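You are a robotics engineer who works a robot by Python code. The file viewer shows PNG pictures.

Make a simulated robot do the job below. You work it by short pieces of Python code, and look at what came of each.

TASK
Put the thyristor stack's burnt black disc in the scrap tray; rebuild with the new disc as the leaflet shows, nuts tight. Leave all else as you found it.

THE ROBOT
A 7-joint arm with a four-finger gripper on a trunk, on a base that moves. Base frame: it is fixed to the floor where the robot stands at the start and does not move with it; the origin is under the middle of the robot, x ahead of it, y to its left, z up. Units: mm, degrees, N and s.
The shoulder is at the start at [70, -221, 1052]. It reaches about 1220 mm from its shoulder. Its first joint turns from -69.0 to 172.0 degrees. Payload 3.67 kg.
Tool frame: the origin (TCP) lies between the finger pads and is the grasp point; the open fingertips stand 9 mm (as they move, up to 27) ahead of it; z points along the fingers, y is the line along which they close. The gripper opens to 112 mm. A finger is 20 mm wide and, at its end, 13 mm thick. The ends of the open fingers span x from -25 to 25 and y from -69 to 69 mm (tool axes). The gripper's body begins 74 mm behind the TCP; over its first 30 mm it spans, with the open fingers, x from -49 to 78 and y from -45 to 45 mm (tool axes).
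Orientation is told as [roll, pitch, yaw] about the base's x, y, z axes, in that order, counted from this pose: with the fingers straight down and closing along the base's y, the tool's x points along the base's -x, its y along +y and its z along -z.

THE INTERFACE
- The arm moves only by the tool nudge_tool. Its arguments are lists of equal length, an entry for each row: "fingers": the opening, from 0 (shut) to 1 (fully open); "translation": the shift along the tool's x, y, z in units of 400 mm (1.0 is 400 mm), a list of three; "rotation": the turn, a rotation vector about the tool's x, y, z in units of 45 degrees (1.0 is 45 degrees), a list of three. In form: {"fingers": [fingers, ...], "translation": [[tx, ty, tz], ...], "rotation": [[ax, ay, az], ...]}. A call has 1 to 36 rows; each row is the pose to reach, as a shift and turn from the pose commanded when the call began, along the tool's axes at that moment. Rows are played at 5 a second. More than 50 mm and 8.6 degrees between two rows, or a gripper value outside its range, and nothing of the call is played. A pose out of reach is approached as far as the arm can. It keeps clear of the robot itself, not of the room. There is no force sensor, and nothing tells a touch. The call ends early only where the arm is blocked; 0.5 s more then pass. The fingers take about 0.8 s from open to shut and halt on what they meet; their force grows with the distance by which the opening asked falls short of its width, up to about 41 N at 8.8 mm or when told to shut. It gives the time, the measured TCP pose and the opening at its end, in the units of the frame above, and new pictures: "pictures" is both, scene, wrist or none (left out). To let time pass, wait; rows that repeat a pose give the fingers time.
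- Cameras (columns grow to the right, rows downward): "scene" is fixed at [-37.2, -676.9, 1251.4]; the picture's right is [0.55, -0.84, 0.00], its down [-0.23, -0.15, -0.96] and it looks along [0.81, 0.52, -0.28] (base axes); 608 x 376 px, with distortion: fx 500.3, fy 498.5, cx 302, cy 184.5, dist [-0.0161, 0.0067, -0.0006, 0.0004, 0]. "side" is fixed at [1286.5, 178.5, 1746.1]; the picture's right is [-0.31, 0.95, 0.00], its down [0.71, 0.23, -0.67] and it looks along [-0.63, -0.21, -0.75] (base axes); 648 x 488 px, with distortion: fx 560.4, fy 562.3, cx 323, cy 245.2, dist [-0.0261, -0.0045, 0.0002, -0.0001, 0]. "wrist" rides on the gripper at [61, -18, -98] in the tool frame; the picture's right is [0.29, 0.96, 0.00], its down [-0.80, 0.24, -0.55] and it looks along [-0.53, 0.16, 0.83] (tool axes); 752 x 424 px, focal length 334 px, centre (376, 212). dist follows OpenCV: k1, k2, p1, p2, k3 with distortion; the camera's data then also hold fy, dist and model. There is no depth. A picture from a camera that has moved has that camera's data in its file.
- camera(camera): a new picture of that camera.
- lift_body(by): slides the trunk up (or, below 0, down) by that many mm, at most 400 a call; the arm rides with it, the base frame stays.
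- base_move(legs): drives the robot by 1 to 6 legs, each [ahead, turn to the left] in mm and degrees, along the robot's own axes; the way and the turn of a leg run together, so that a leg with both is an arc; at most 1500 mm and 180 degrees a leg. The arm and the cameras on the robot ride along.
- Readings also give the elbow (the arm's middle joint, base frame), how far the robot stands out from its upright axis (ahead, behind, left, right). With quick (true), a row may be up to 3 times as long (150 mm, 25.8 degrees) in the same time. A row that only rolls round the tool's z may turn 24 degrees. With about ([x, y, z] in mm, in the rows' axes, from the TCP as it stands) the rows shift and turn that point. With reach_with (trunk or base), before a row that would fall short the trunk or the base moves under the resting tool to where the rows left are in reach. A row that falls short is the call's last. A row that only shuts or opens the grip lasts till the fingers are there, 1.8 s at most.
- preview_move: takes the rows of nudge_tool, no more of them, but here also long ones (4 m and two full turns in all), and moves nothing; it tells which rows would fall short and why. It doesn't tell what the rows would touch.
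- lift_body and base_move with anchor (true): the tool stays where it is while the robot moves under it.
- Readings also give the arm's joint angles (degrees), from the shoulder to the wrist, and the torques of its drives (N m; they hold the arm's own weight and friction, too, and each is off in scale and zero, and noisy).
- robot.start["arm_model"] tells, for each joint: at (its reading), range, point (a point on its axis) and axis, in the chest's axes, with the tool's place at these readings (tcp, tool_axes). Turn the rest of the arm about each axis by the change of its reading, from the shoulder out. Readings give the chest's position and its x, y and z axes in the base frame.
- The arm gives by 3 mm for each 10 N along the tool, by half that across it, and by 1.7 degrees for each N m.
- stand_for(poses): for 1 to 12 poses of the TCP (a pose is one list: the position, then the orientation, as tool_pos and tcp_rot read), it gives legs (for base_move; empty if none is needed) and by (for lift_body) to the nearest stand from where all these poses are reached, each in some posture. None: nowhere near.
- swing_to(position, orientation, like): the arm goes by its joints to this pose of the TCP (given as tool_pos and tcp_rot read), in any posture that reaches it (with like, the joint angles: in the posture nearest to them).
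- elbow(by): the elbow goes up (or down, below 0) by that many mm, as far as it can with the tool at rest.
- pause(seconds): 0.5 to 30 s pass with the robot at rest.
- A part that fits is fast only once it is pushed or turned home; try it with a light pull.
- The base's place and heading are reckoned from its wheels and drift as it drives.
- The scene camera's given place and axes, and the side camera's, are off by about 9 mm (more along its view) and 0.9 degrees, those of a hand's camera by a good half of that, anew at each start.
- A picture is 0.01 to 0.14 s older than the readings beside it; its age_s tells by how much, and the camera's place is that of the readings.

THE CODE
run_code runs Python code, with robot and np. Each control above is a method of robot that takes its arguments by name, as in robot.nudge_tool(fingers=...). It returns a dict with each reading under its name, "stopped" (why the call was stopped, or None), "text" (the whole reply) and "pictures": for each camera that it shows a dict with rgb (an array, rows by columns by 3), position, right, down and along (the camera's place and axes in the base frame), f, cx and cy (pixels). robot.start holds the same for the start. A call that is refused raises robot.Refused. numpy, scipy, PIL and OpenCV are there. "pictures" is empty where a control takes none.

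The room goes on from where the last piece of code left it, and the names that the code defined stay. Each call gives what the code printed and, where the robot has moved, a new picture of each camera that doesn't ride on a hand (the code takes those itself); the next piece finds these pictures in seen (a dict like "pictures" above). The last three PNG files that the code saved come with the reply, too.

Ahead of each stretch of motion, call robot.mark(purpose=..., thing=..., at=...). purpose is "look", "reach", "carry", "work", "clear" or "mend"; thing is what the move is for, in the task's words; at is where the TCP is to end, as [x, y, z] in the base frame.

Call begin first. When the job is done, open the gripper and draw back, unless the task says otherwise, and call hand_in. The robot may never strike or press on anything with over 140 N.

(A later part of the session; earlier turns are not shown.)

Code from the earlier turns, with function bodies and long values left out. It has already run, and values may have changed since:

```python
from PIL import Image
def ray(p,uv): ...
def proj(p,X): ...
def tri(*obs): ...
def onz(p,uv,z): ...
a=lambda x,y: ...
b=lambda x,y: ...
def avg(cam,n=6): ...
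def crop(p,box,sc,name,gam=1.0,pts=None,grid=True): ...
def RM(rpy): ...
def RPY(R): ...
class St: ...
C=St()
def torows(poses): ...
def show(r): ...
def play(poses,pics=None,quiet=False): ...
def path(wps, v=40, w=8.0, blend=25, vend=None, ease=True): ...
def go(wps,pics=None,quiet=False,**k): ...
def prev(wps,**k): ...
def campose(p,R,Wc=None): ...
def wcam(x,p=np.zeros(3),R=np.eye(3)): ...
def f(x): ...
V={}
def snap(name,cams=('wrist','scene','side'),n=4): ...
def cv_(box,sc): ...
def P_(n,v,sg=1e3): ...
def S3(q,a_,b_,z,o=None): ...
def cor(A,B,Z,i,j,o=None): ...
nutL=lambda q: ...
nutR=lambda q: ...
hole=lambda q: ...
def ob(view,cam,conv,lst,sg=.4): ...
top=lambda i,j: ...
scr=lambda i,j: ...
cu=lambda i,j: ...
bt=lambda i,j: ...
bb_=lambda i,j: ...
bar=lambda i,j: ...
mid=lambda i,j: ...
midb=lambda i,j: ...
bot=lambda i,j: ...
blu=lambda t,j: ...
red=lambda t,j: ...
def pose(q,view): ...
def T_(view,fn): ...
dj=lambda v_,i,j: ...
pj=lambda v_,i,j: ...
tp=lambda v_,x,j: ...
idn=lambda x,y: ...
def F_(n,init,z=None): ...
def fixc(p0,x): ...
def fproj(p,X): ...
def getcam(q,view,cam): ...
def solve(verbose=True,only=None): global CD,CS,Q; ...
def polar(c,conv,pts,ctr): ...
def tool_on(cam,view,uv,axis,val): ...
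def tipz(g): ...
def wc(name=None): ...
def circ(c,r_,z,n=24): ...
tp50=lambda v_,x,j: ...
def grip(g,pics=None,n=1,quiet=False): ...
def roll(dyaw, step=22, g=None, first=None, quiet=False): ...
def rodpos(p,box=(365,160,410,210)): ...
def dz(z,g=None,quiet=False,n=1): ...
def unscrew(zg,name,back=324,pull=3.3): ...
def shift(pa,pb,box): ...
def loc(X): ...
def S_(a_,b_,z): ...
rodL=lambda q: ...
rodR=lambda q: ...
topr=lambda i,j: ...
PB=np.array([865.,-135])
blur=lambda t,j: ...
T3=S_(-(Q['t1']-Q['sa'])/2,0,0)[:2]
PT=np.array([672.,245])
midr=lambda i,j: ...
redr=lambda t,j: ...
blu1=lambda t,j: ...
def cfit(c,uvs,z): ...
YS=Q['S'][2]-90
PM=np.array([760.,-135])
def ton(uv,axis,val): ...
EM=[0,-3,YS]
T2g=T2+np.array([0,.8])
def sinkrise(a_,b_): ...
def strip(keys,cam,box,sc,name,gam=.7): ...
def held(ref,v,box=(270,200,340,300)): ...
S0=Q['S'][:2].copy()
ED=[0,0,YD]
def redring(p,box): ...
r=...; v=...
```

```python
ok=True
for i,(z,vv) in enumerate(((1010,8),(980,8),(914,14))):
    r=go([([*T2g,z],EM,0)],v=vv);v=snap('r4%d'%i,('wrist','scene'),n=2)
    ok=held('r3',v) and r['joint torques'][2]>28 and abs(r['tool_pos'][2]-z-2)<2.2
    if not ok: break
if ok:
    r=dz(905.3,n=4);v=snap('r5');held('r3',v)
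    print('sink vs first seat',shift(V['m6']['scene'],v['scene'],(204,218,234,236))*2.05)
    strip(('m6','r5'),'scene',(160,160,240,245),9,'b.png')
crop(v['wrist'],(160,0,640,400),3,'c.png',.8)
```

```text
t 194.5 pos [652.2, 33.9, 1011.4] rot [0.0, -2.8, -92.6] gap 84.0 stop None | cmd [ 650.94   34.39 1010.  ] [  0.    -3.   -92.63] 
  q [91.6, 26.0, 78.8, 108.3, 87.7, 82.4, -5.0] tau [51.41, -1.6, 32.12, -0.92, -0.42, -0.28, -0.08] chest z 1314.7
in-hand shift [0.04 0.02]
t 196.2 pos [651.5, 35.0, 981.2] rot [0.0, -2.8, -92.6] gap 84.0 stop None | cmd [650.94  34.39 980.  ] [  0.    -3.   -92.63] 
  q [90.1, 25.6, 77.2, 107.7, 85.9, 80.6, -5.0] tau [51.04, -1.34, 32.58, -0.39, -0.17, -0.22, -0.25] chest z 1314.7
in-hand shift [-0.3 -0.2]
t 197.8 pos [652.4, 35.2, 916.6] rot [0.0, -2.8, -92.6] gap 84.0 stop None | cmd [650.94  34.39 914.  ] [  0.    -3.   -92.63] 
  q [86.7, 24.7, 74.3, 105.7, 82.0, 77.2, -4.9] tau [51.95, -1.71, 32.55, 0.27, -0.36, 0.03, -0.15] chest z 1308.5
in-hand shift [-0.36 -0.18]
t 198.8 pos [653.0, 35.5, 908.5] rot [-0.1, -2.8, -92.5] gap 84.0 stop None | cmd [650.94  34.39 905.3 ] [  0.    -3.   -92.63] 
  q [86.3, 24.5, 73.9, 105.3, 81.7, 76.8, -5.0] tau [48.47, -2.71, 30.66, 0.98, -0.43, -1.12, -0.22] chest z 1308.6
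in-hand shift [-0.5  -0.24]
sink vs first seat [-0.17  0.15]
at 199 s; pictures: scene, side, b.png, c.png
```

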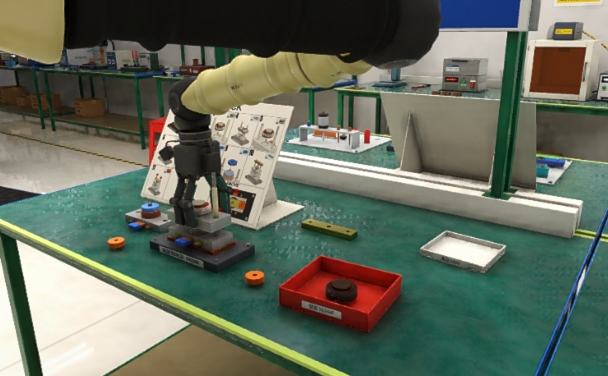

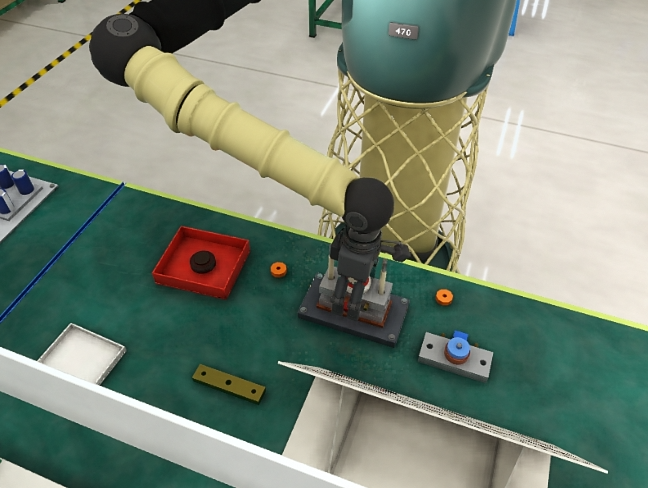

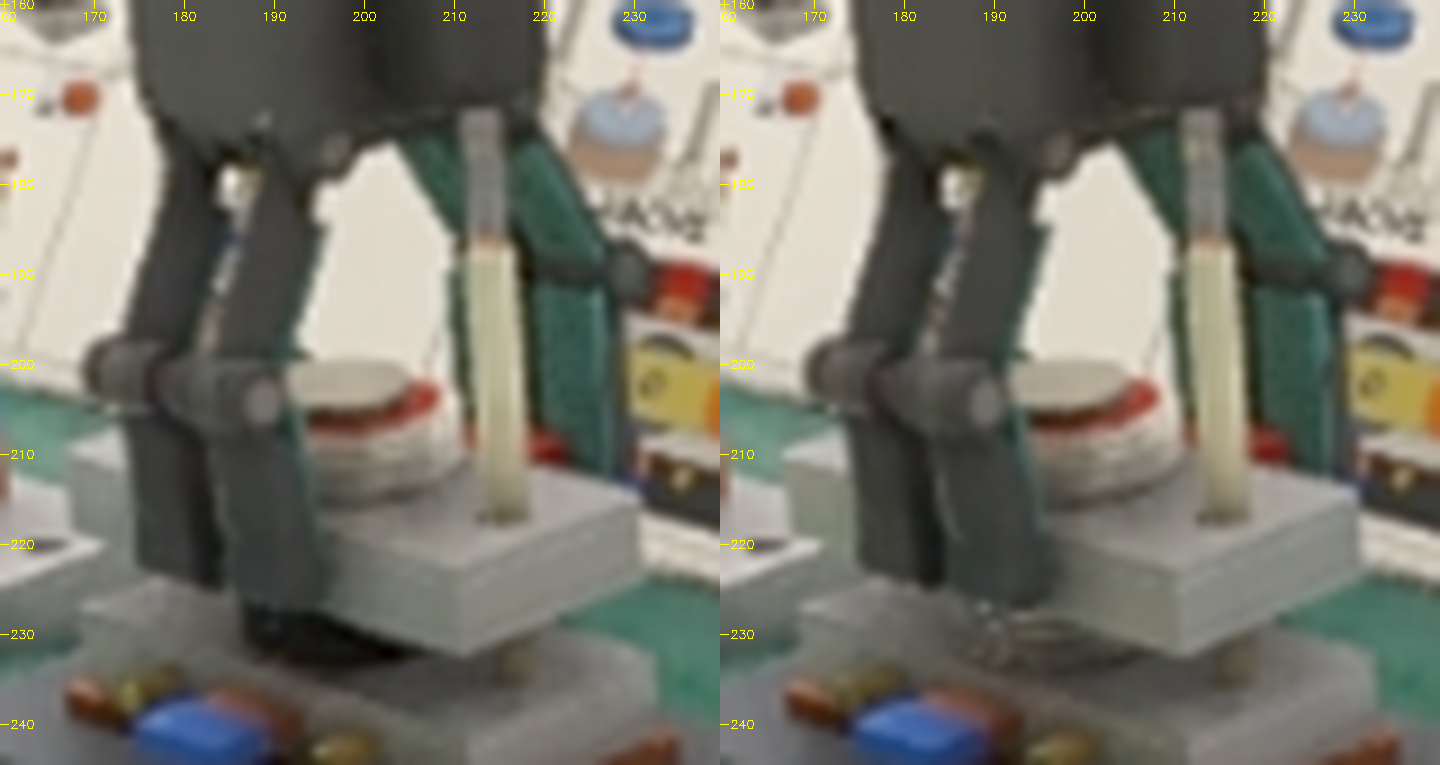

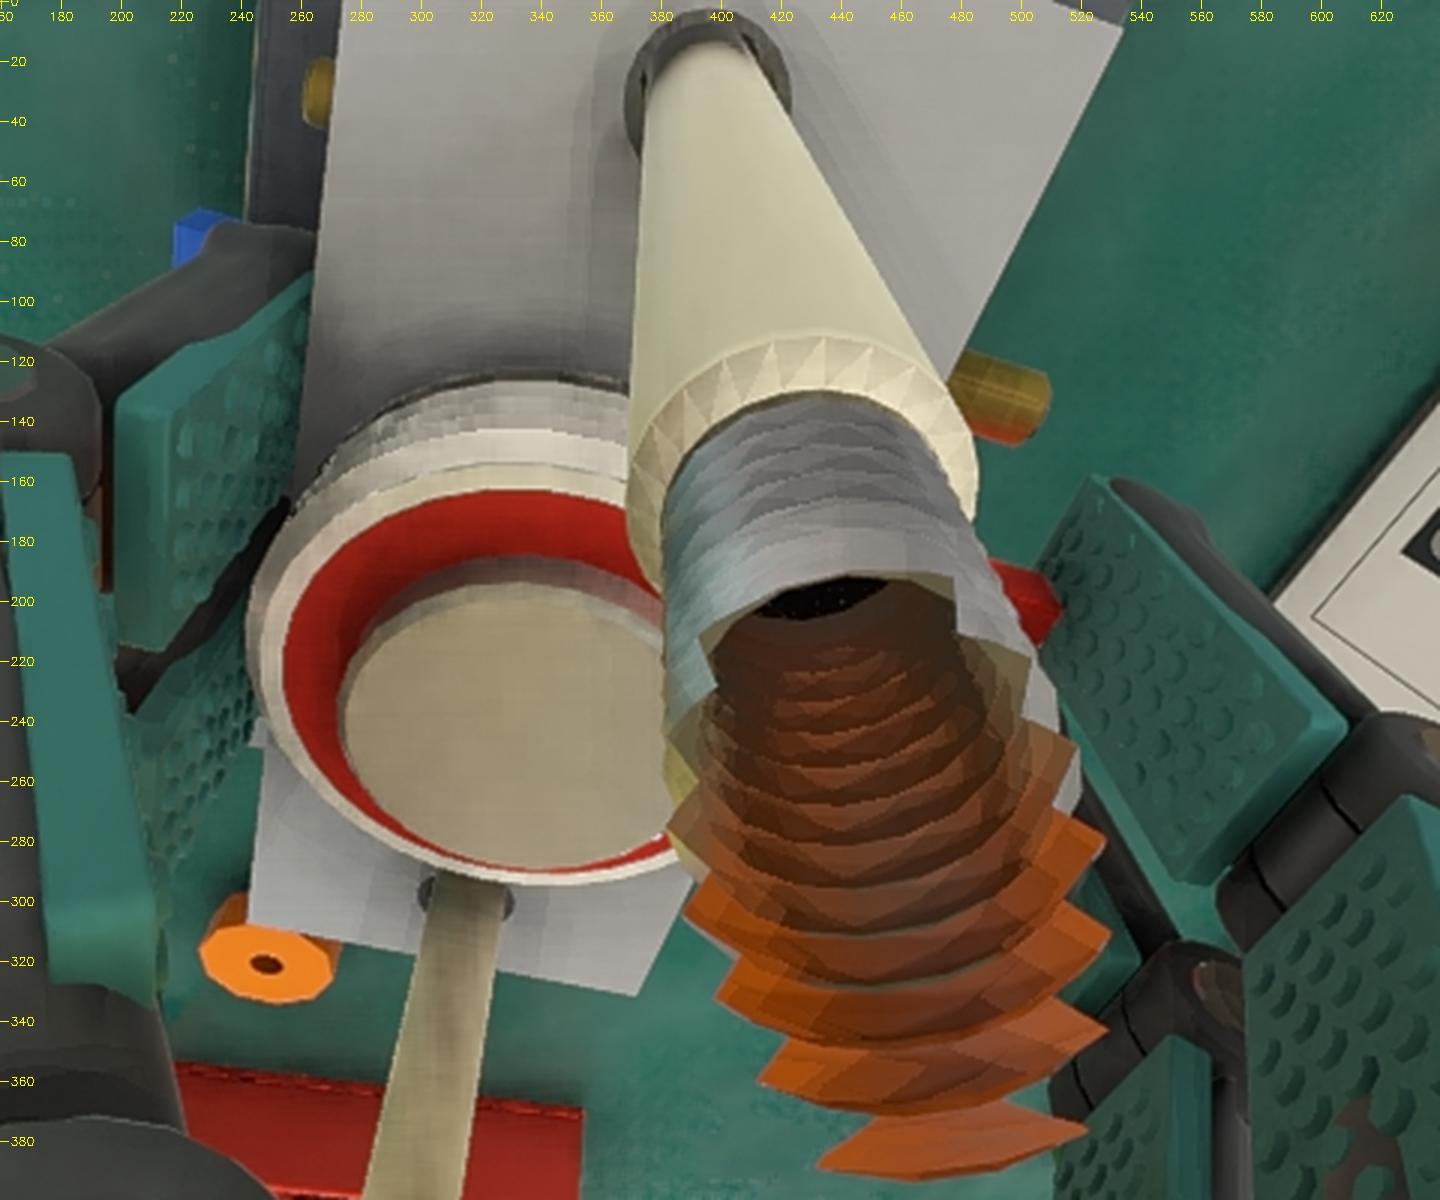

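```python
robot.mark(purpose='clear',thing='middle heat sink',at=[*T2g,1040])
r=play([(np.r_[T2g,906.5],C.R,102)])
v=snap('r6');print('sink vs first seat',shift(V['m5']['scene'],v['scene'],(204,218,234,236))*2.05)
robot.mark(purpose='reach',thing='top heat sink',at=[*PT,841.8])
E3=[0,0,YS]
r=go([([*T2g,960],EM,102),([*T2g,1045],[0,-1,YS],102),([*(PT+[-4,-20]),1040],E3,102),([*PT,900],E3,102),([*PT,841.8],E3,102)],v=36,blend=25)
v=snap('u0')
print('in hand',[shift(V['pt']['wrist'],v['wrist'],b_) for b_ in[(465,32,530,100),(410,250,475,315),(262,120,345,220)]])
print('stack vs before: disc',shift(V['pt']['scene'],v['scene'],(183,197,212,216))*2.05,'sink',shift(V['pt']['scene'],v['scene'],(204,212,234,234))*2.05,'side',shift(V['pt']['side'],v['side'],(338,266,374,298))*1.9)
strip(('pt','u0'),'scene',(145,160,260,275),7,'b.png')
strip(('pt','u0'),'side',(295,240,410,350),7,'a.png')
crop(v['wrist'],(180,0,620,380),3,'c.png',.8)
```

```text
t 199.5 pos [652.2, 35.7, 908.4] rot [-0.1, -2.7, -92.5] gap 101.6 stop None | cmd [650.94  34.39 906.5 ] [  0.    -3.   -92.63] 
  q [86.3, 24.5, 73.9, 105.3, 81.7, 76.7, -5.0] tau [47.75, -1.47, 26.78, 1.59, -0.63, -0.16, -0.2] chest z 1308.6
sink vs first seat [-0.85  0.16]
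t 203.4 pos [672.4, 245.3, 843.1] rot [-0.2, -0.2, -92.6] gap 101.6 stop None | cmd [672.  245.  841.8] [  0.     0.   -92.63] 
  q [80.7, 1.7, 73.6, 82.4, 82.6, 72.7, -4.3] tau [50.38, -3.22, 26.98, 1.17, -0.6, -0.41, -0.15] chest z 1308.8
in hand [array([-0.03,  1.46]), array([-1.83,  1.13]), array([-0.41, -0.17])]
stack vs before: disc [-0.51  0.09] sink [-0.34 -0.05] side [ 0.56 -0.42]
at 203 s; pictures: scene, side, b.png, a.png, c.png
```

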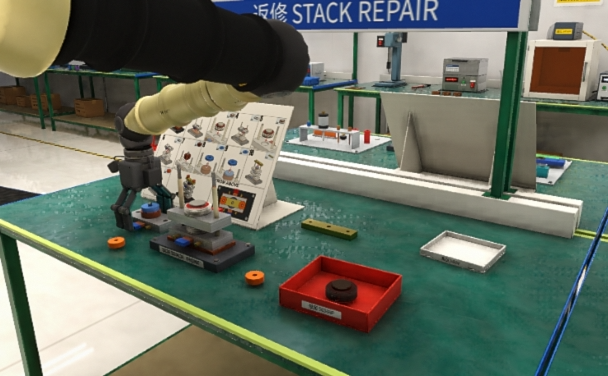

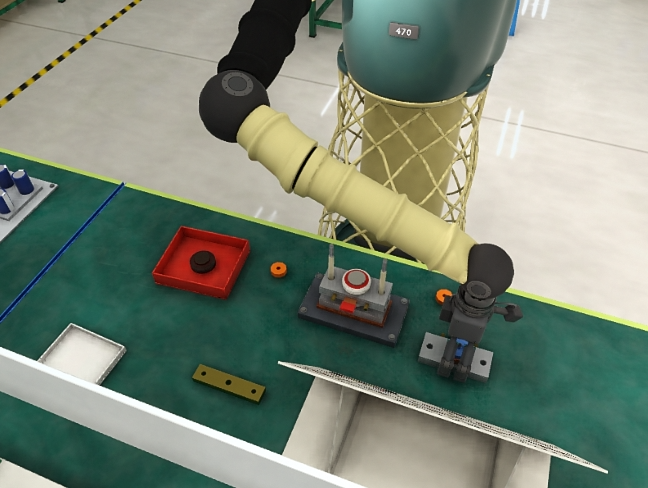

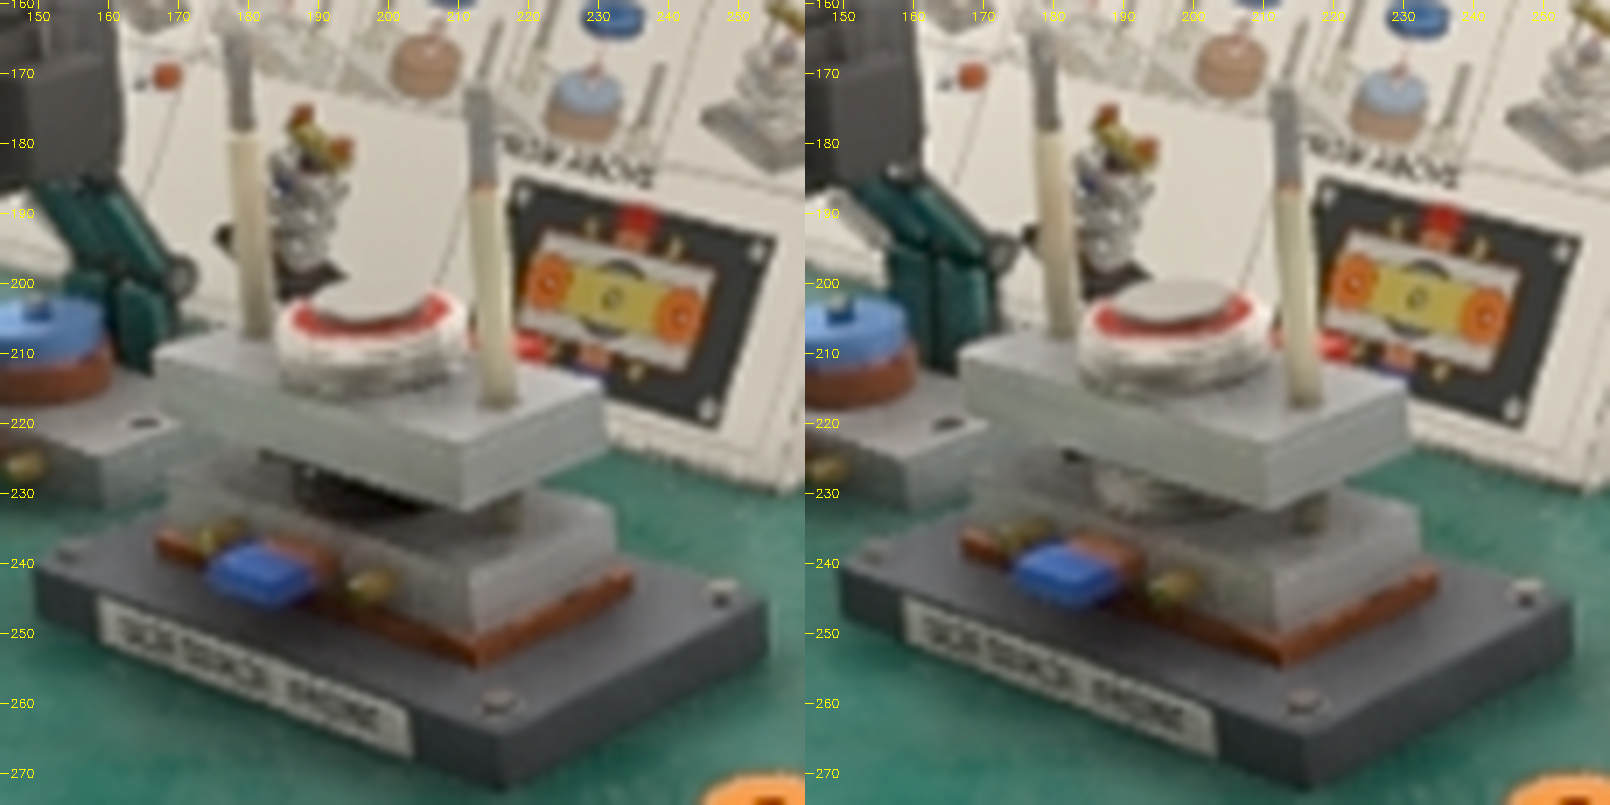

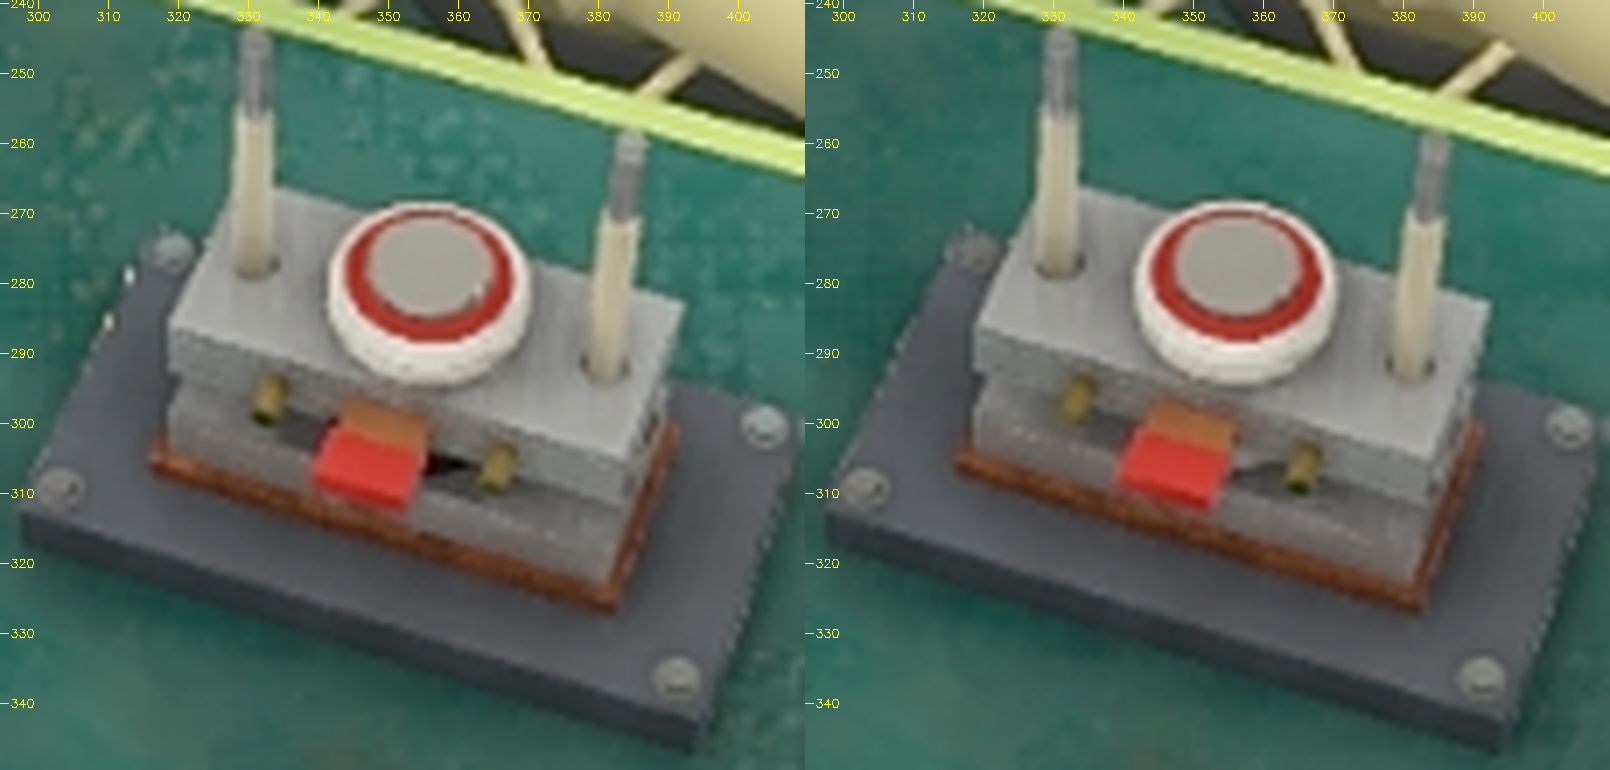

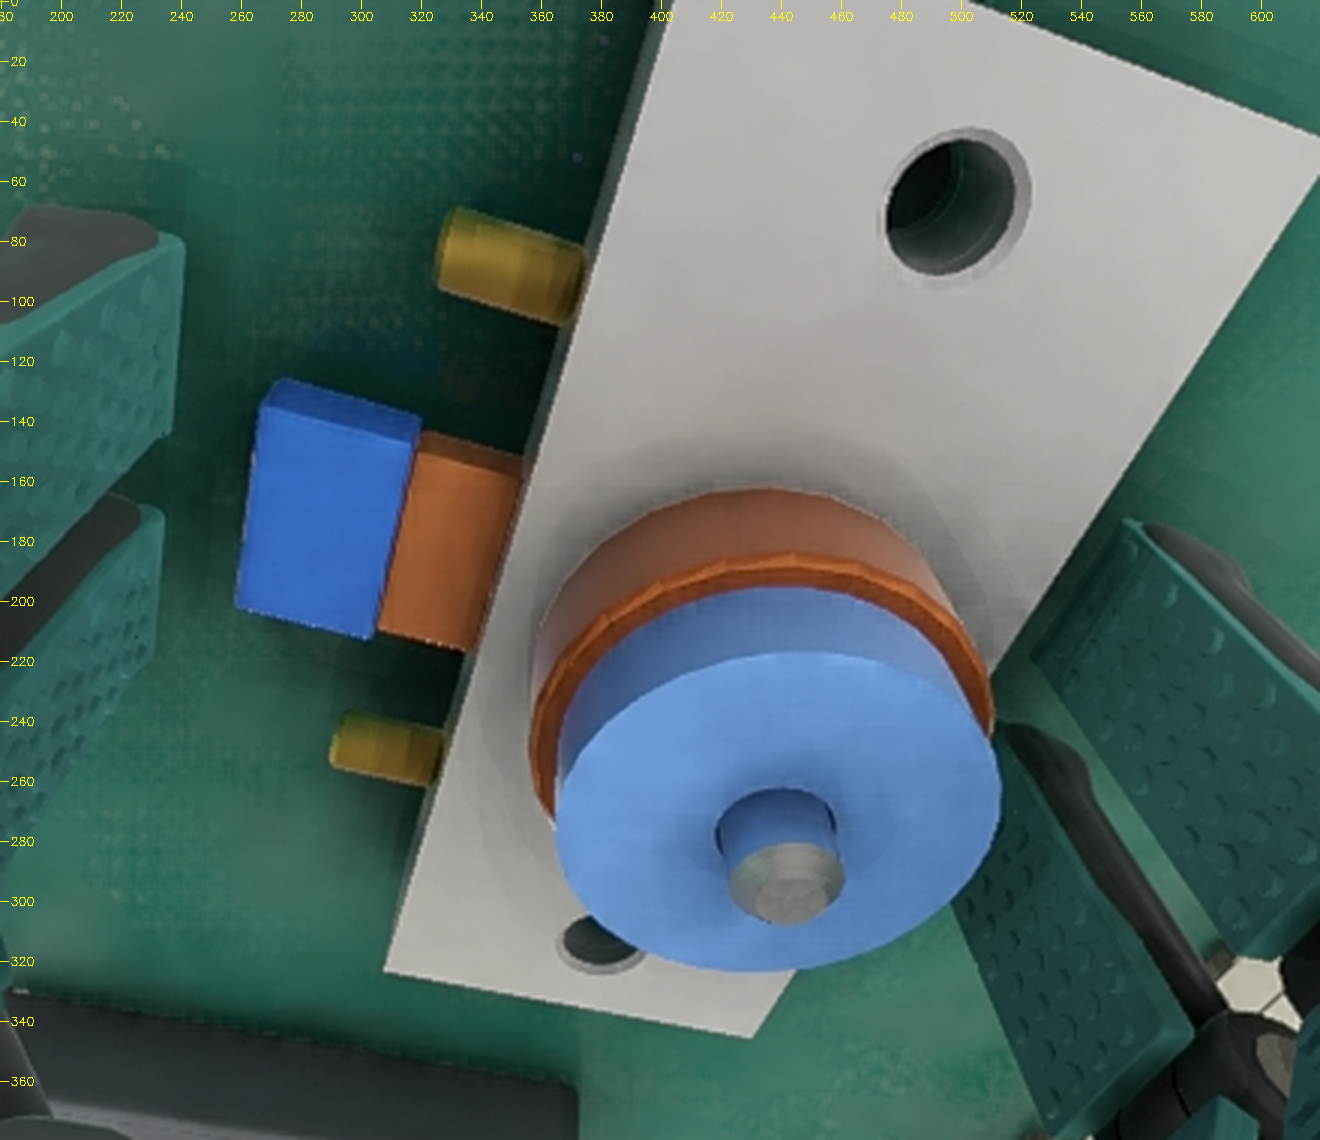

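```python
robot.mark(purpose='carry',thing='top heat sink with insulator and washers',at=[*T3,946])
BT=(410,250,475,315)
r=grip(0);v=snap('u1',('wrist',));held('t4',v,BT)
r=go([([*PT,854],E3,0)],v=6);v=snap('u2',('wrist',))
if held('u1',v,BT) and r['finger_gap']>83:
    r=go([([*PT,900],E3,0),([*(PT+[-5,-20]),1046],E3,0),([*T3,1046],E3,0),([*T3,1026],E3,0)],v=28,blend=25)
    v=snap('u3');held('t4',v,BT)
    print('tab',shift(V['t4']['wrist'],v['wrist'],(262,120,345,220)),'hole',shift(V['t4']['wrist'],v['wrist'],(465,32,530,100)),'scene sink',shift(V['t4']['scene'],v['scene'],(170,140,228,170))*2.05,'side',shift(V['t4']['side'],v['side'],(318,225,398,265))*1.8)
    strip(('t4','u3'),'wrist',(460,30,535,105),9,'a.png')
    strip(('t4','u3'),'scene',(150,130,240,200),8,'b.png')
crop(v['wrist'],(180,0,620,380),3,'c.png',.8)
```

```text
t 204.4 pos [672.3, 245.3, 843.1] rot [-0.1, -0.2, -92.5] gap 84.0 stop None | cmd [672.  245.  841.8] [  0.     0.   -92.63] 
  q [80.7, 1.8, 73.6, 82.5, 82.6, 72.6, -4.3] tau [49.07, -2.61, 27.69, 0.53, -0.82, -1.01, -0.21] chest z 1308.8
in-hand shift [-1.16  0.6 ]
t 205.7 pos [672.3, 245.6, 856.7] rot [-0.1, 0.0, -92.6] gap 84.0 stop None | cmd [672. 245. 854.] [  0.     0.   -92.63] 
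  q [80.9, 2.2, 74.9, 83.3, 82.5, 73.7, -4.1] tau [53.99, -4.33, 29.86, 0.66, -0.63, -0.35, -0.18] chest z 1308.4
in-hand shift [-0.02 -0.01]
t 209.6 pos [624.6, 35.4, 1026.9] rot [-0.1, 0.0, -92.6] gap 84.0 stop None | cmd [ 622.91   34.84 1026.  ] [  0.     0.   -92.63] 
  q [92.9, 28.0, 80.1, 113.1, 89.0, 81.1, -2.5] tau [48.36, -2.68, 31.37, -1.83, -0.38, -0.3, -0.31] chest z 1305.9
in-hand shift [-1.15  0.66]
tab [-0.15 -0.66] hole [0.66 0.58] scene sink [ 0.87 -0.47] side [-0.59 -0.19]
at 210 s; pictures: scene, side, a.png, b.png, c.png
```

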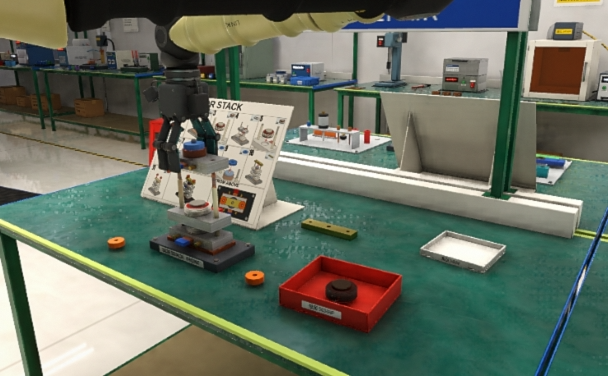

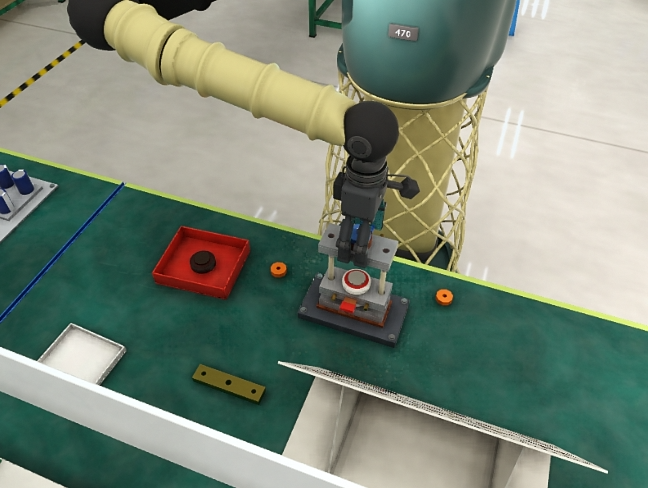

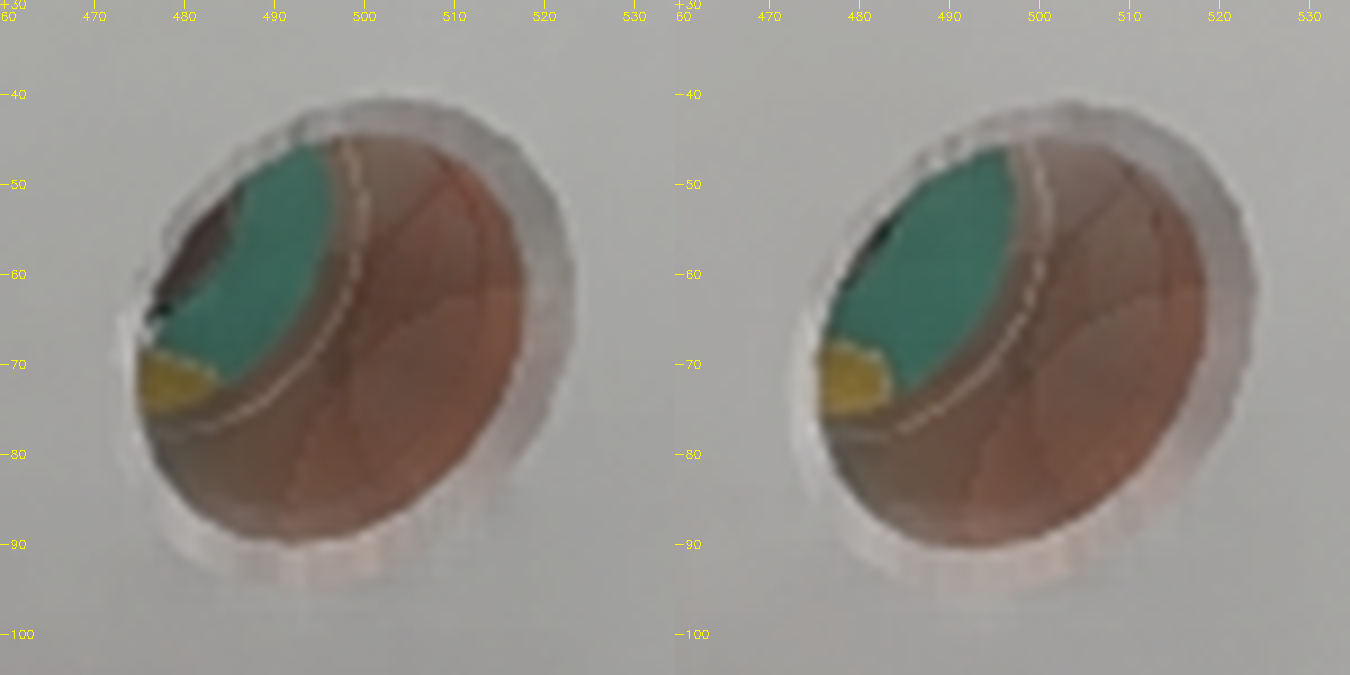

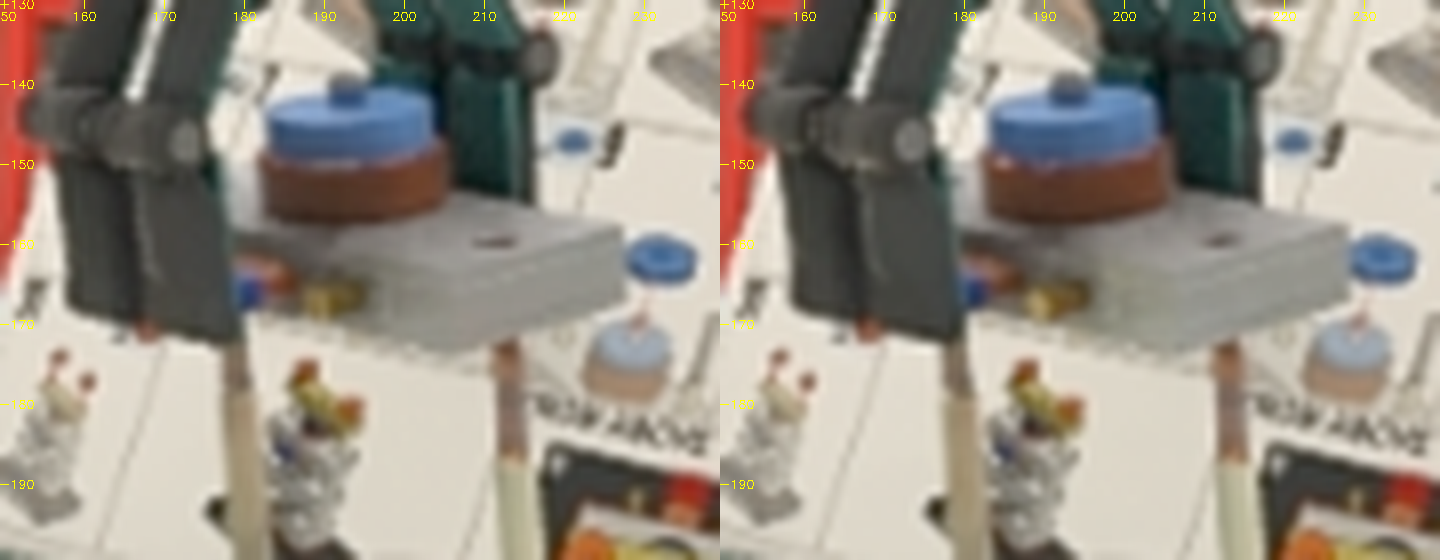

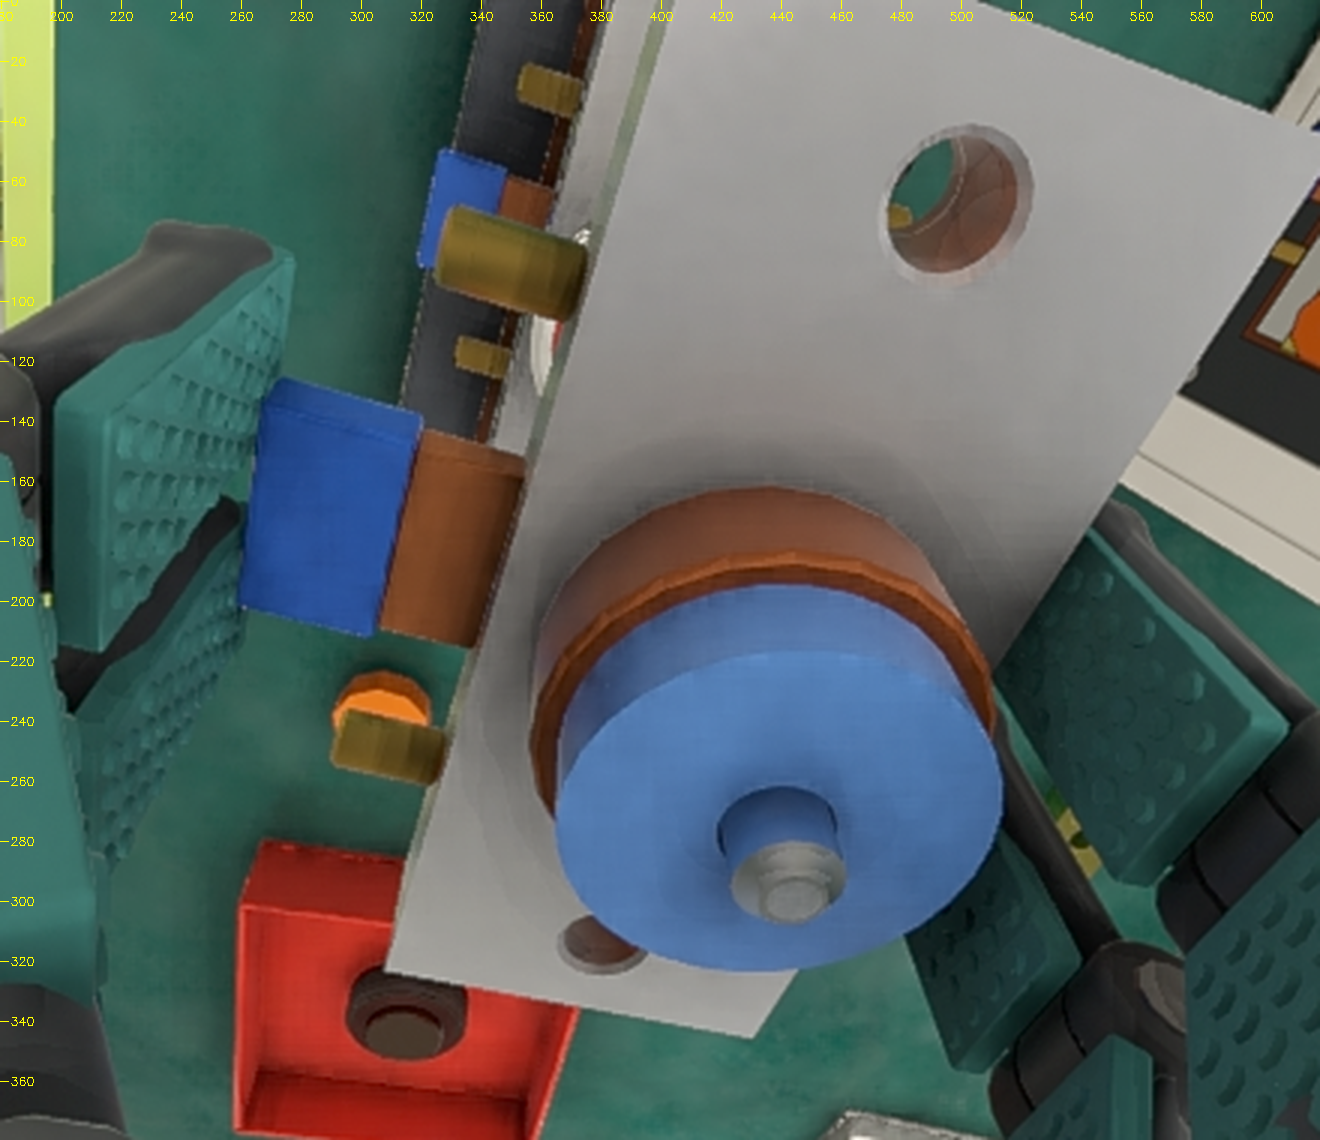

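```python
T3g=T3+np.array([-.3,.3])
for i,(z,vv) in enumerate(((1011,8),(980,8),(953,10))):
    r=go([([*T3g,z],E3,0)],v=vv);v=snap('u4%d'%i,('wrist','scene'),n=2)
    ok=held('u3',v,BT) and r['joint torques'][2]>28 and abs(r['tool_pos'][2]-z-1.5)<2.2
    if not ok: break
if ok:
    r=dz(943.6,n=4);v=snap('u5');held('u3',v,BT)
    print('sink vs first seat',shift(V['t2']['scene'],v['scene'],(200,194,232,214))*2.05)
    strip(('t2','u5'),'scene',(155,160,240,245),9,'b.png')
crop(v['wrist'],(180,0,620,380),3,'c.png',.8)
```

```text
t 210.9 pos [623.7, 35.6, 1013.4] rot [0.0, 0.0, -92.5] gap 84.0 stop None | cmd [ 622.61   35.14 1011.  ] [  0.     0.   -92.63] 
  q [92.1, 27.8, 79.2, 112.9, 87.9, 80.2, -2.3] tau [49.86, -1.89, 31.2, -1.55, -0.65, -0.32, -0.18] chest z 1305.9
in-hand shift [-0.08 -0.04]
t 212.3 pos [625.1, 35.3, 982.9] rot [-0.1, 0.0, -92.6] gap 84.0 stop None | cmd [622.61  35.14 980.  ] [  0.     0.   -92.63] 
  q [90.5, 27.4, 77.4, 112.2, 85.7, 78.4, -2.2] tau [49.62, -2.44, 30.58, 0.03, -0.67, -0.18, -0.19] chest z 1305.9
in-hand shift [ 0.09 -0.36]
t 213.6 pos [624.0, 34.1, 954.9] rot [-0.1, 0.0, -92.6] gap 84.0 stop None | cmd [622.61  35.14 953.  ] [  0.     0.   -92.63] 
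  q [88.9, 27.2, 76.4, 111.6, 83.9, 77.3, -2.2] tau [49.01, -1.5, 30.99, 0.94, -0.7, -0.41, -0.26] chest z 1302.8
in-hand shift [-0.09 -0.21]
t 214.6 pos [622.8, 35.5, 947.5] rot [0.1, -0.1, -92.5] gap 84.0 stop None | cmd [622.61  35.14 943.6 ] [  0.     0.   -92.63] 
  q [88.6, 26.9, 76.0, 111.4, 83.3, 76.9, -2.1] tau [44.52, -3.0, 26.83, 0.04, -0.3, -1.03, -0.07] chest z 1302.9
in-hand shift [ 0.07 -0.18]
sink vs first seat [0.23 0.07]
at 215 s; pictures: scene, side, b.png, c.png
```

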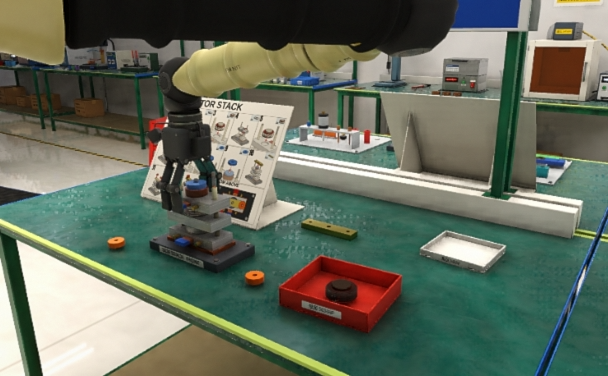

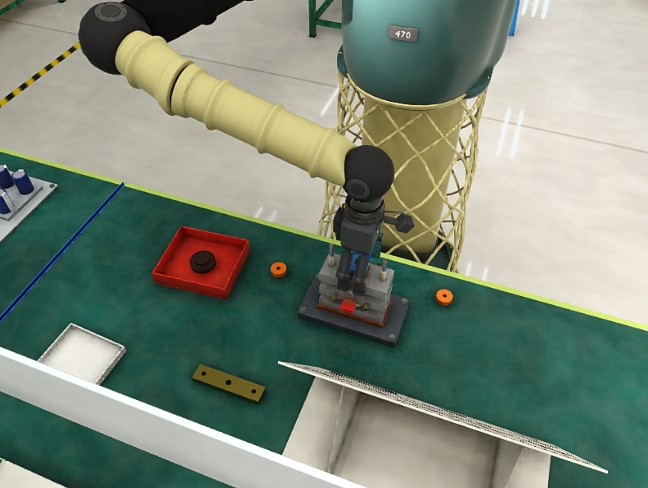

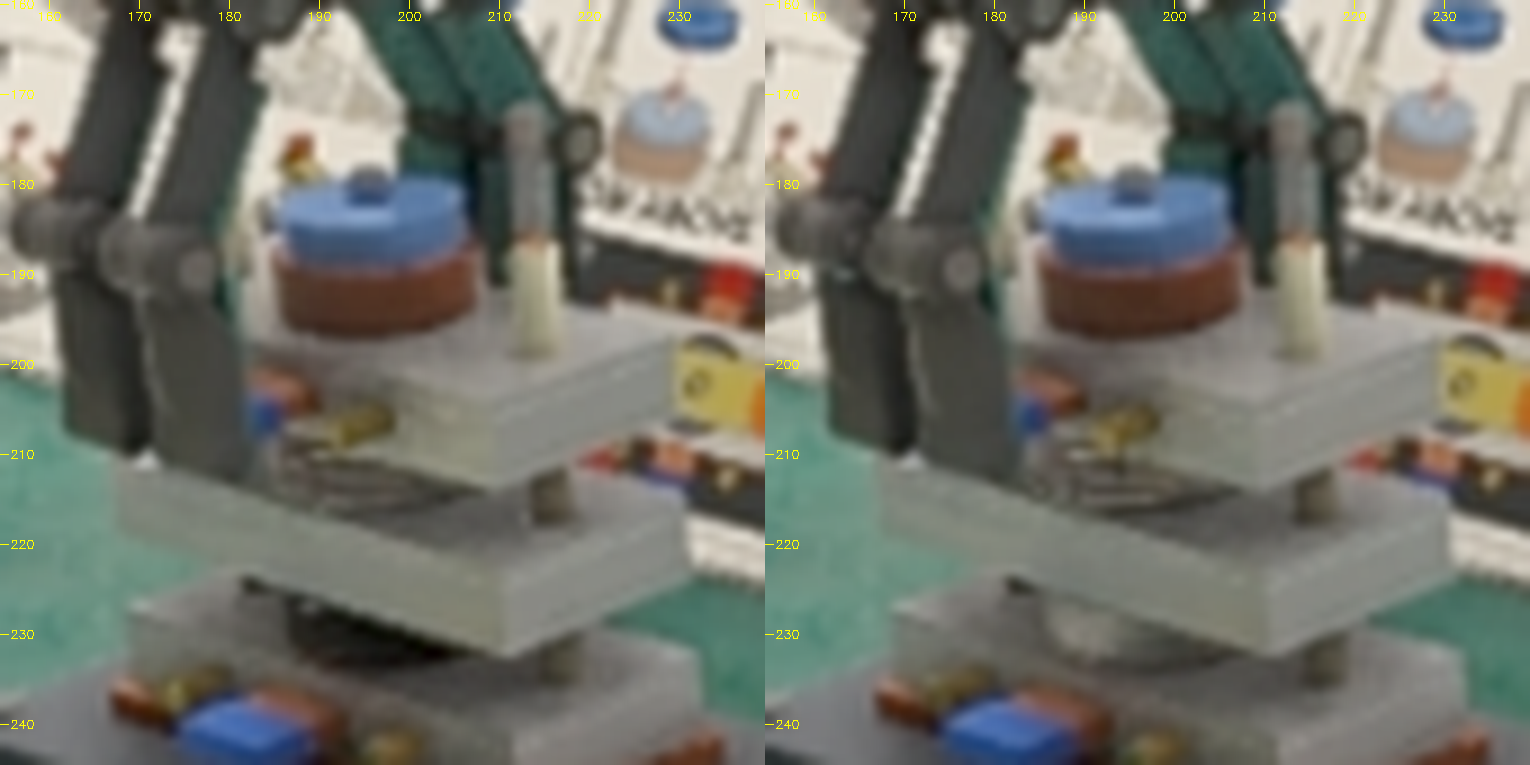

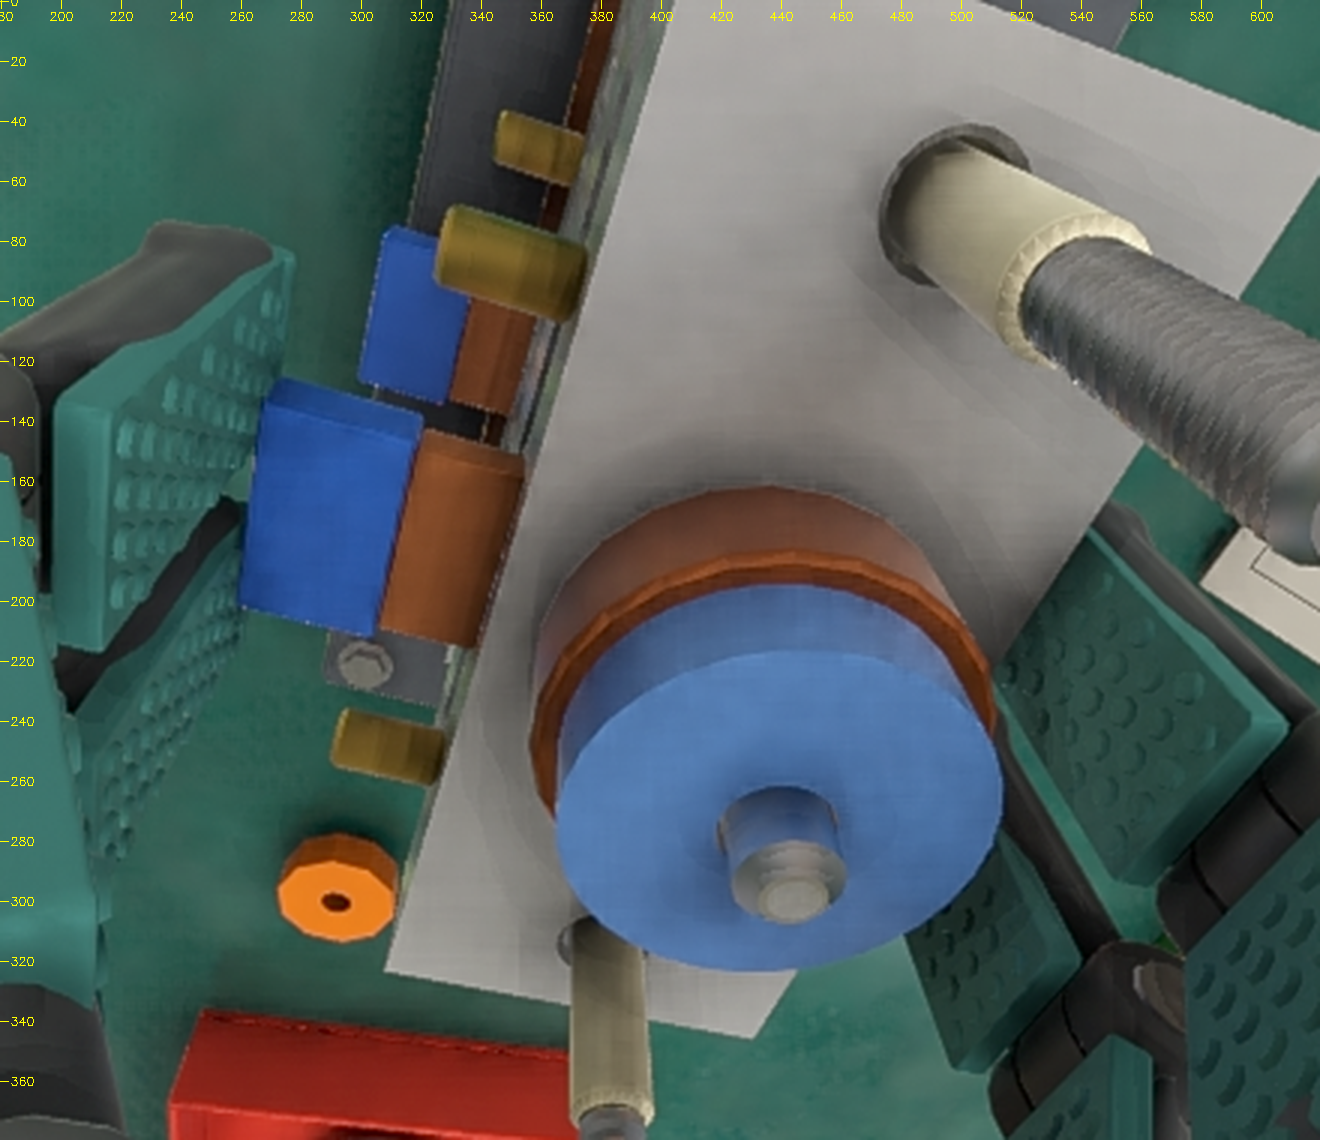

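```python
robot.mark(purpose='clear',thing='top heat sink',at=[*T3g,1040])
r=play([(np.r_[T3g,945.5],C.R,102)])
EB=[0,0,-92.66]
robot.mark(purpose='reach',thing='clamp bar',at=[*PB,850.3])
r=go([([*T3g,1020],E3,102),([*T3g,1052],E3,100),([700,-40,1050],EB,70),([*PB,950],EB,52),([*PB,850.3],EB,52)],v=38,blend=30)
v=snap('c0')
BB=(365,170,405,208);BH=(415,20,460,68)
print('in hand',[shift(V['b3']['wrist'],v['wrist'],b_) for b_ in[(335,268,368,296)]],[shift(V['pb']['wrist'],v['wrist'],b_) for b_ in(BB,BH)])
print('stack vs before: top sink',shift(V['pb']['scene'],v['scene'],(165,190,232,214))*2.05,'washers',shift(V['pb']['scene'],v['scene'],(182,176,210,198))*2.05,'side',shift(V['pb']['side'],v['side'],(338,252,376,282))*1.8)
strip(('pb','c0'),'scene',(145,160,260,275),7,'b.png')
crop(v['wrist'],(200,0,560,330),3,'c.png',.8)
```

```text
t 215.4 pos [623.9, 36.4, 948.3] rot [0.0, -0.1, -92.5] gap 101.6 stop None | cmd [622.61  35.14 945.5 ] [  0.     0.   -92.63] 
  q [88.5, 26.9, 76.0, 111.4, 83.2, 76.9, -2.1] tau [45.85, -0.71, 27.9, 0.36, -0.69, -0.36, -0.2] chest z 1302.8
t 219.1 pos [865.9, -135.2, 852.5] rot [0.0, 0.0, -92.5] gap 52.3 stop None | cmd [ 865.  -135.   850.3] [  0.     0.   -92.66] 
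  q [81.5, 29.4, 76.8, 75.8, 86.9, 71.4, -39.8] tau [53.66, -0.59, 25.6, -0.84, -0.6, -0.31, -0.25] chest z 1306.2
in hand [array([-0.98, -0.48])] [array([-1.06, -1.17]), array([-1.75, -0.23])]
Traceback (most recent call last):
  File "code57", line 10, in <module>
    print('stack vs before: top sink',shift(V['pb']['scene'],v['scene'],(165,190,232,214))*2.05,'washers',shift(V['pb']['scene'],v['scene'],(182,176,210,198))*2.05,'side',shift(V['pb']['side'],v['side'],(338,252,376,282))*1.8)
                                            ~~~~~~~^^^^^^^^^
KeyError: 'scene'
at 219 s; pictures: scene, side
```

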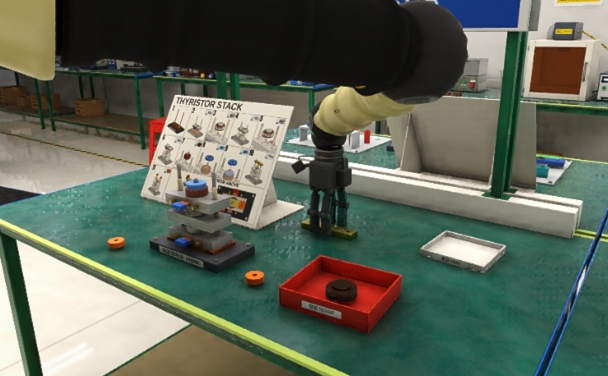

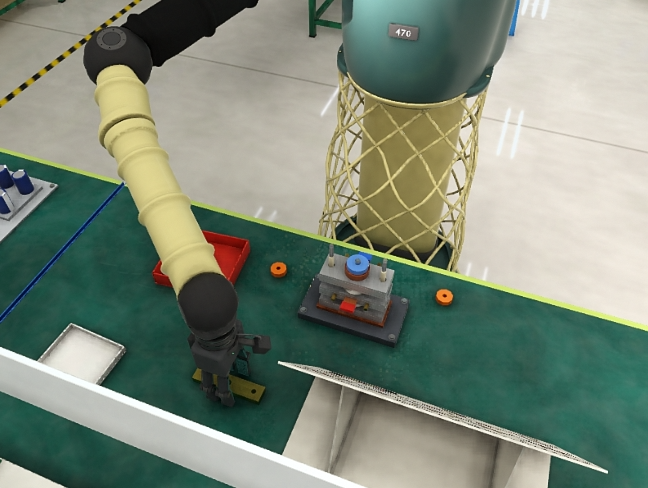

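```python
print('stack vs before: top sink',shift(V['b3']['scene'],v['scene'],(165,192,232,214))*2.05,'washers',shift(V['b3']['scene'],v['scene'],(182,176,210,198))*2.05)
SB=V['b3']['p'][:2].copy()
robot.mark(purpose='carry',thing='clamp bar',at=[*SB,1000.3])
r=grip(0);v=snap('c1',('wrist',));held('pb',v,BB)
assert 28.5<r['finger_gap']<31.5
r=go([([*PB,960],EB,0),([700,-40,1055],EB,0),([*SB,1055],EB,0),([*SB,1033],EB,0)],v=36,blend=25)
v=snap('c2')
print('far hole',shift(V['b3']['wrist'],v['wrist'],(335,268,368,296)),'tab',shift(V['b3']['wrist'],v['wrist'],(272,55,335,95)),'scene bar',shift(V['b3']['scene'],v['scene'],(166,145,226,172))*2.05,'side',shift(V['b3']['side'],v['side'],(318,228,400,262))*1.8)
strip(('b3','c2'),'wrist',(405,10,470,75),10,'a.png')
strip(('b3','c2'),'scene',(155,140,240,215),9,'b.png')
```

```text
stack vs before: top sink [-0.23 -0.1 ] washers [0.09 0.15]
t 220.0 pos [866.9, -134.8, 851.8] rot [0.0, 0.0, -92.5] gap 29.9 stop None | cmd [ 865.  -135.   850.3] [  0.     0.   -92.66] 
  q [81.5, 29.4, 76.8, 75.8, 86.9, 71.4, -39.8] tau [55.85, 0.03, 28.92, -1.71, -0.65, -0.45, -0.16] chest z 1306.2
in-hand shift [-0.61  1.33]
t 223.2 pos [639.1, 33.2, 1035.6] rot [0.0, 0.1, -92.5] gap 29.9 stop None | cmd [ 636.95   34.29 1033.  ] [  0.     0.   -92.66] 
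  q [94.0, 27.9, 80.4, 111.5, 90.5, 81.5, -4.2] tau [48.65, -0.81, 30.55, -2.8, -0.58, -0.46, -0.29] chest z 1301.0
far hole [-0.48  1.59] tab [-0.67 -1.75] scene bar [ 0.73 -0.21] side [-0.81 -0.12]
at 223 s; pictures: scene, side, a.png, b.png
```

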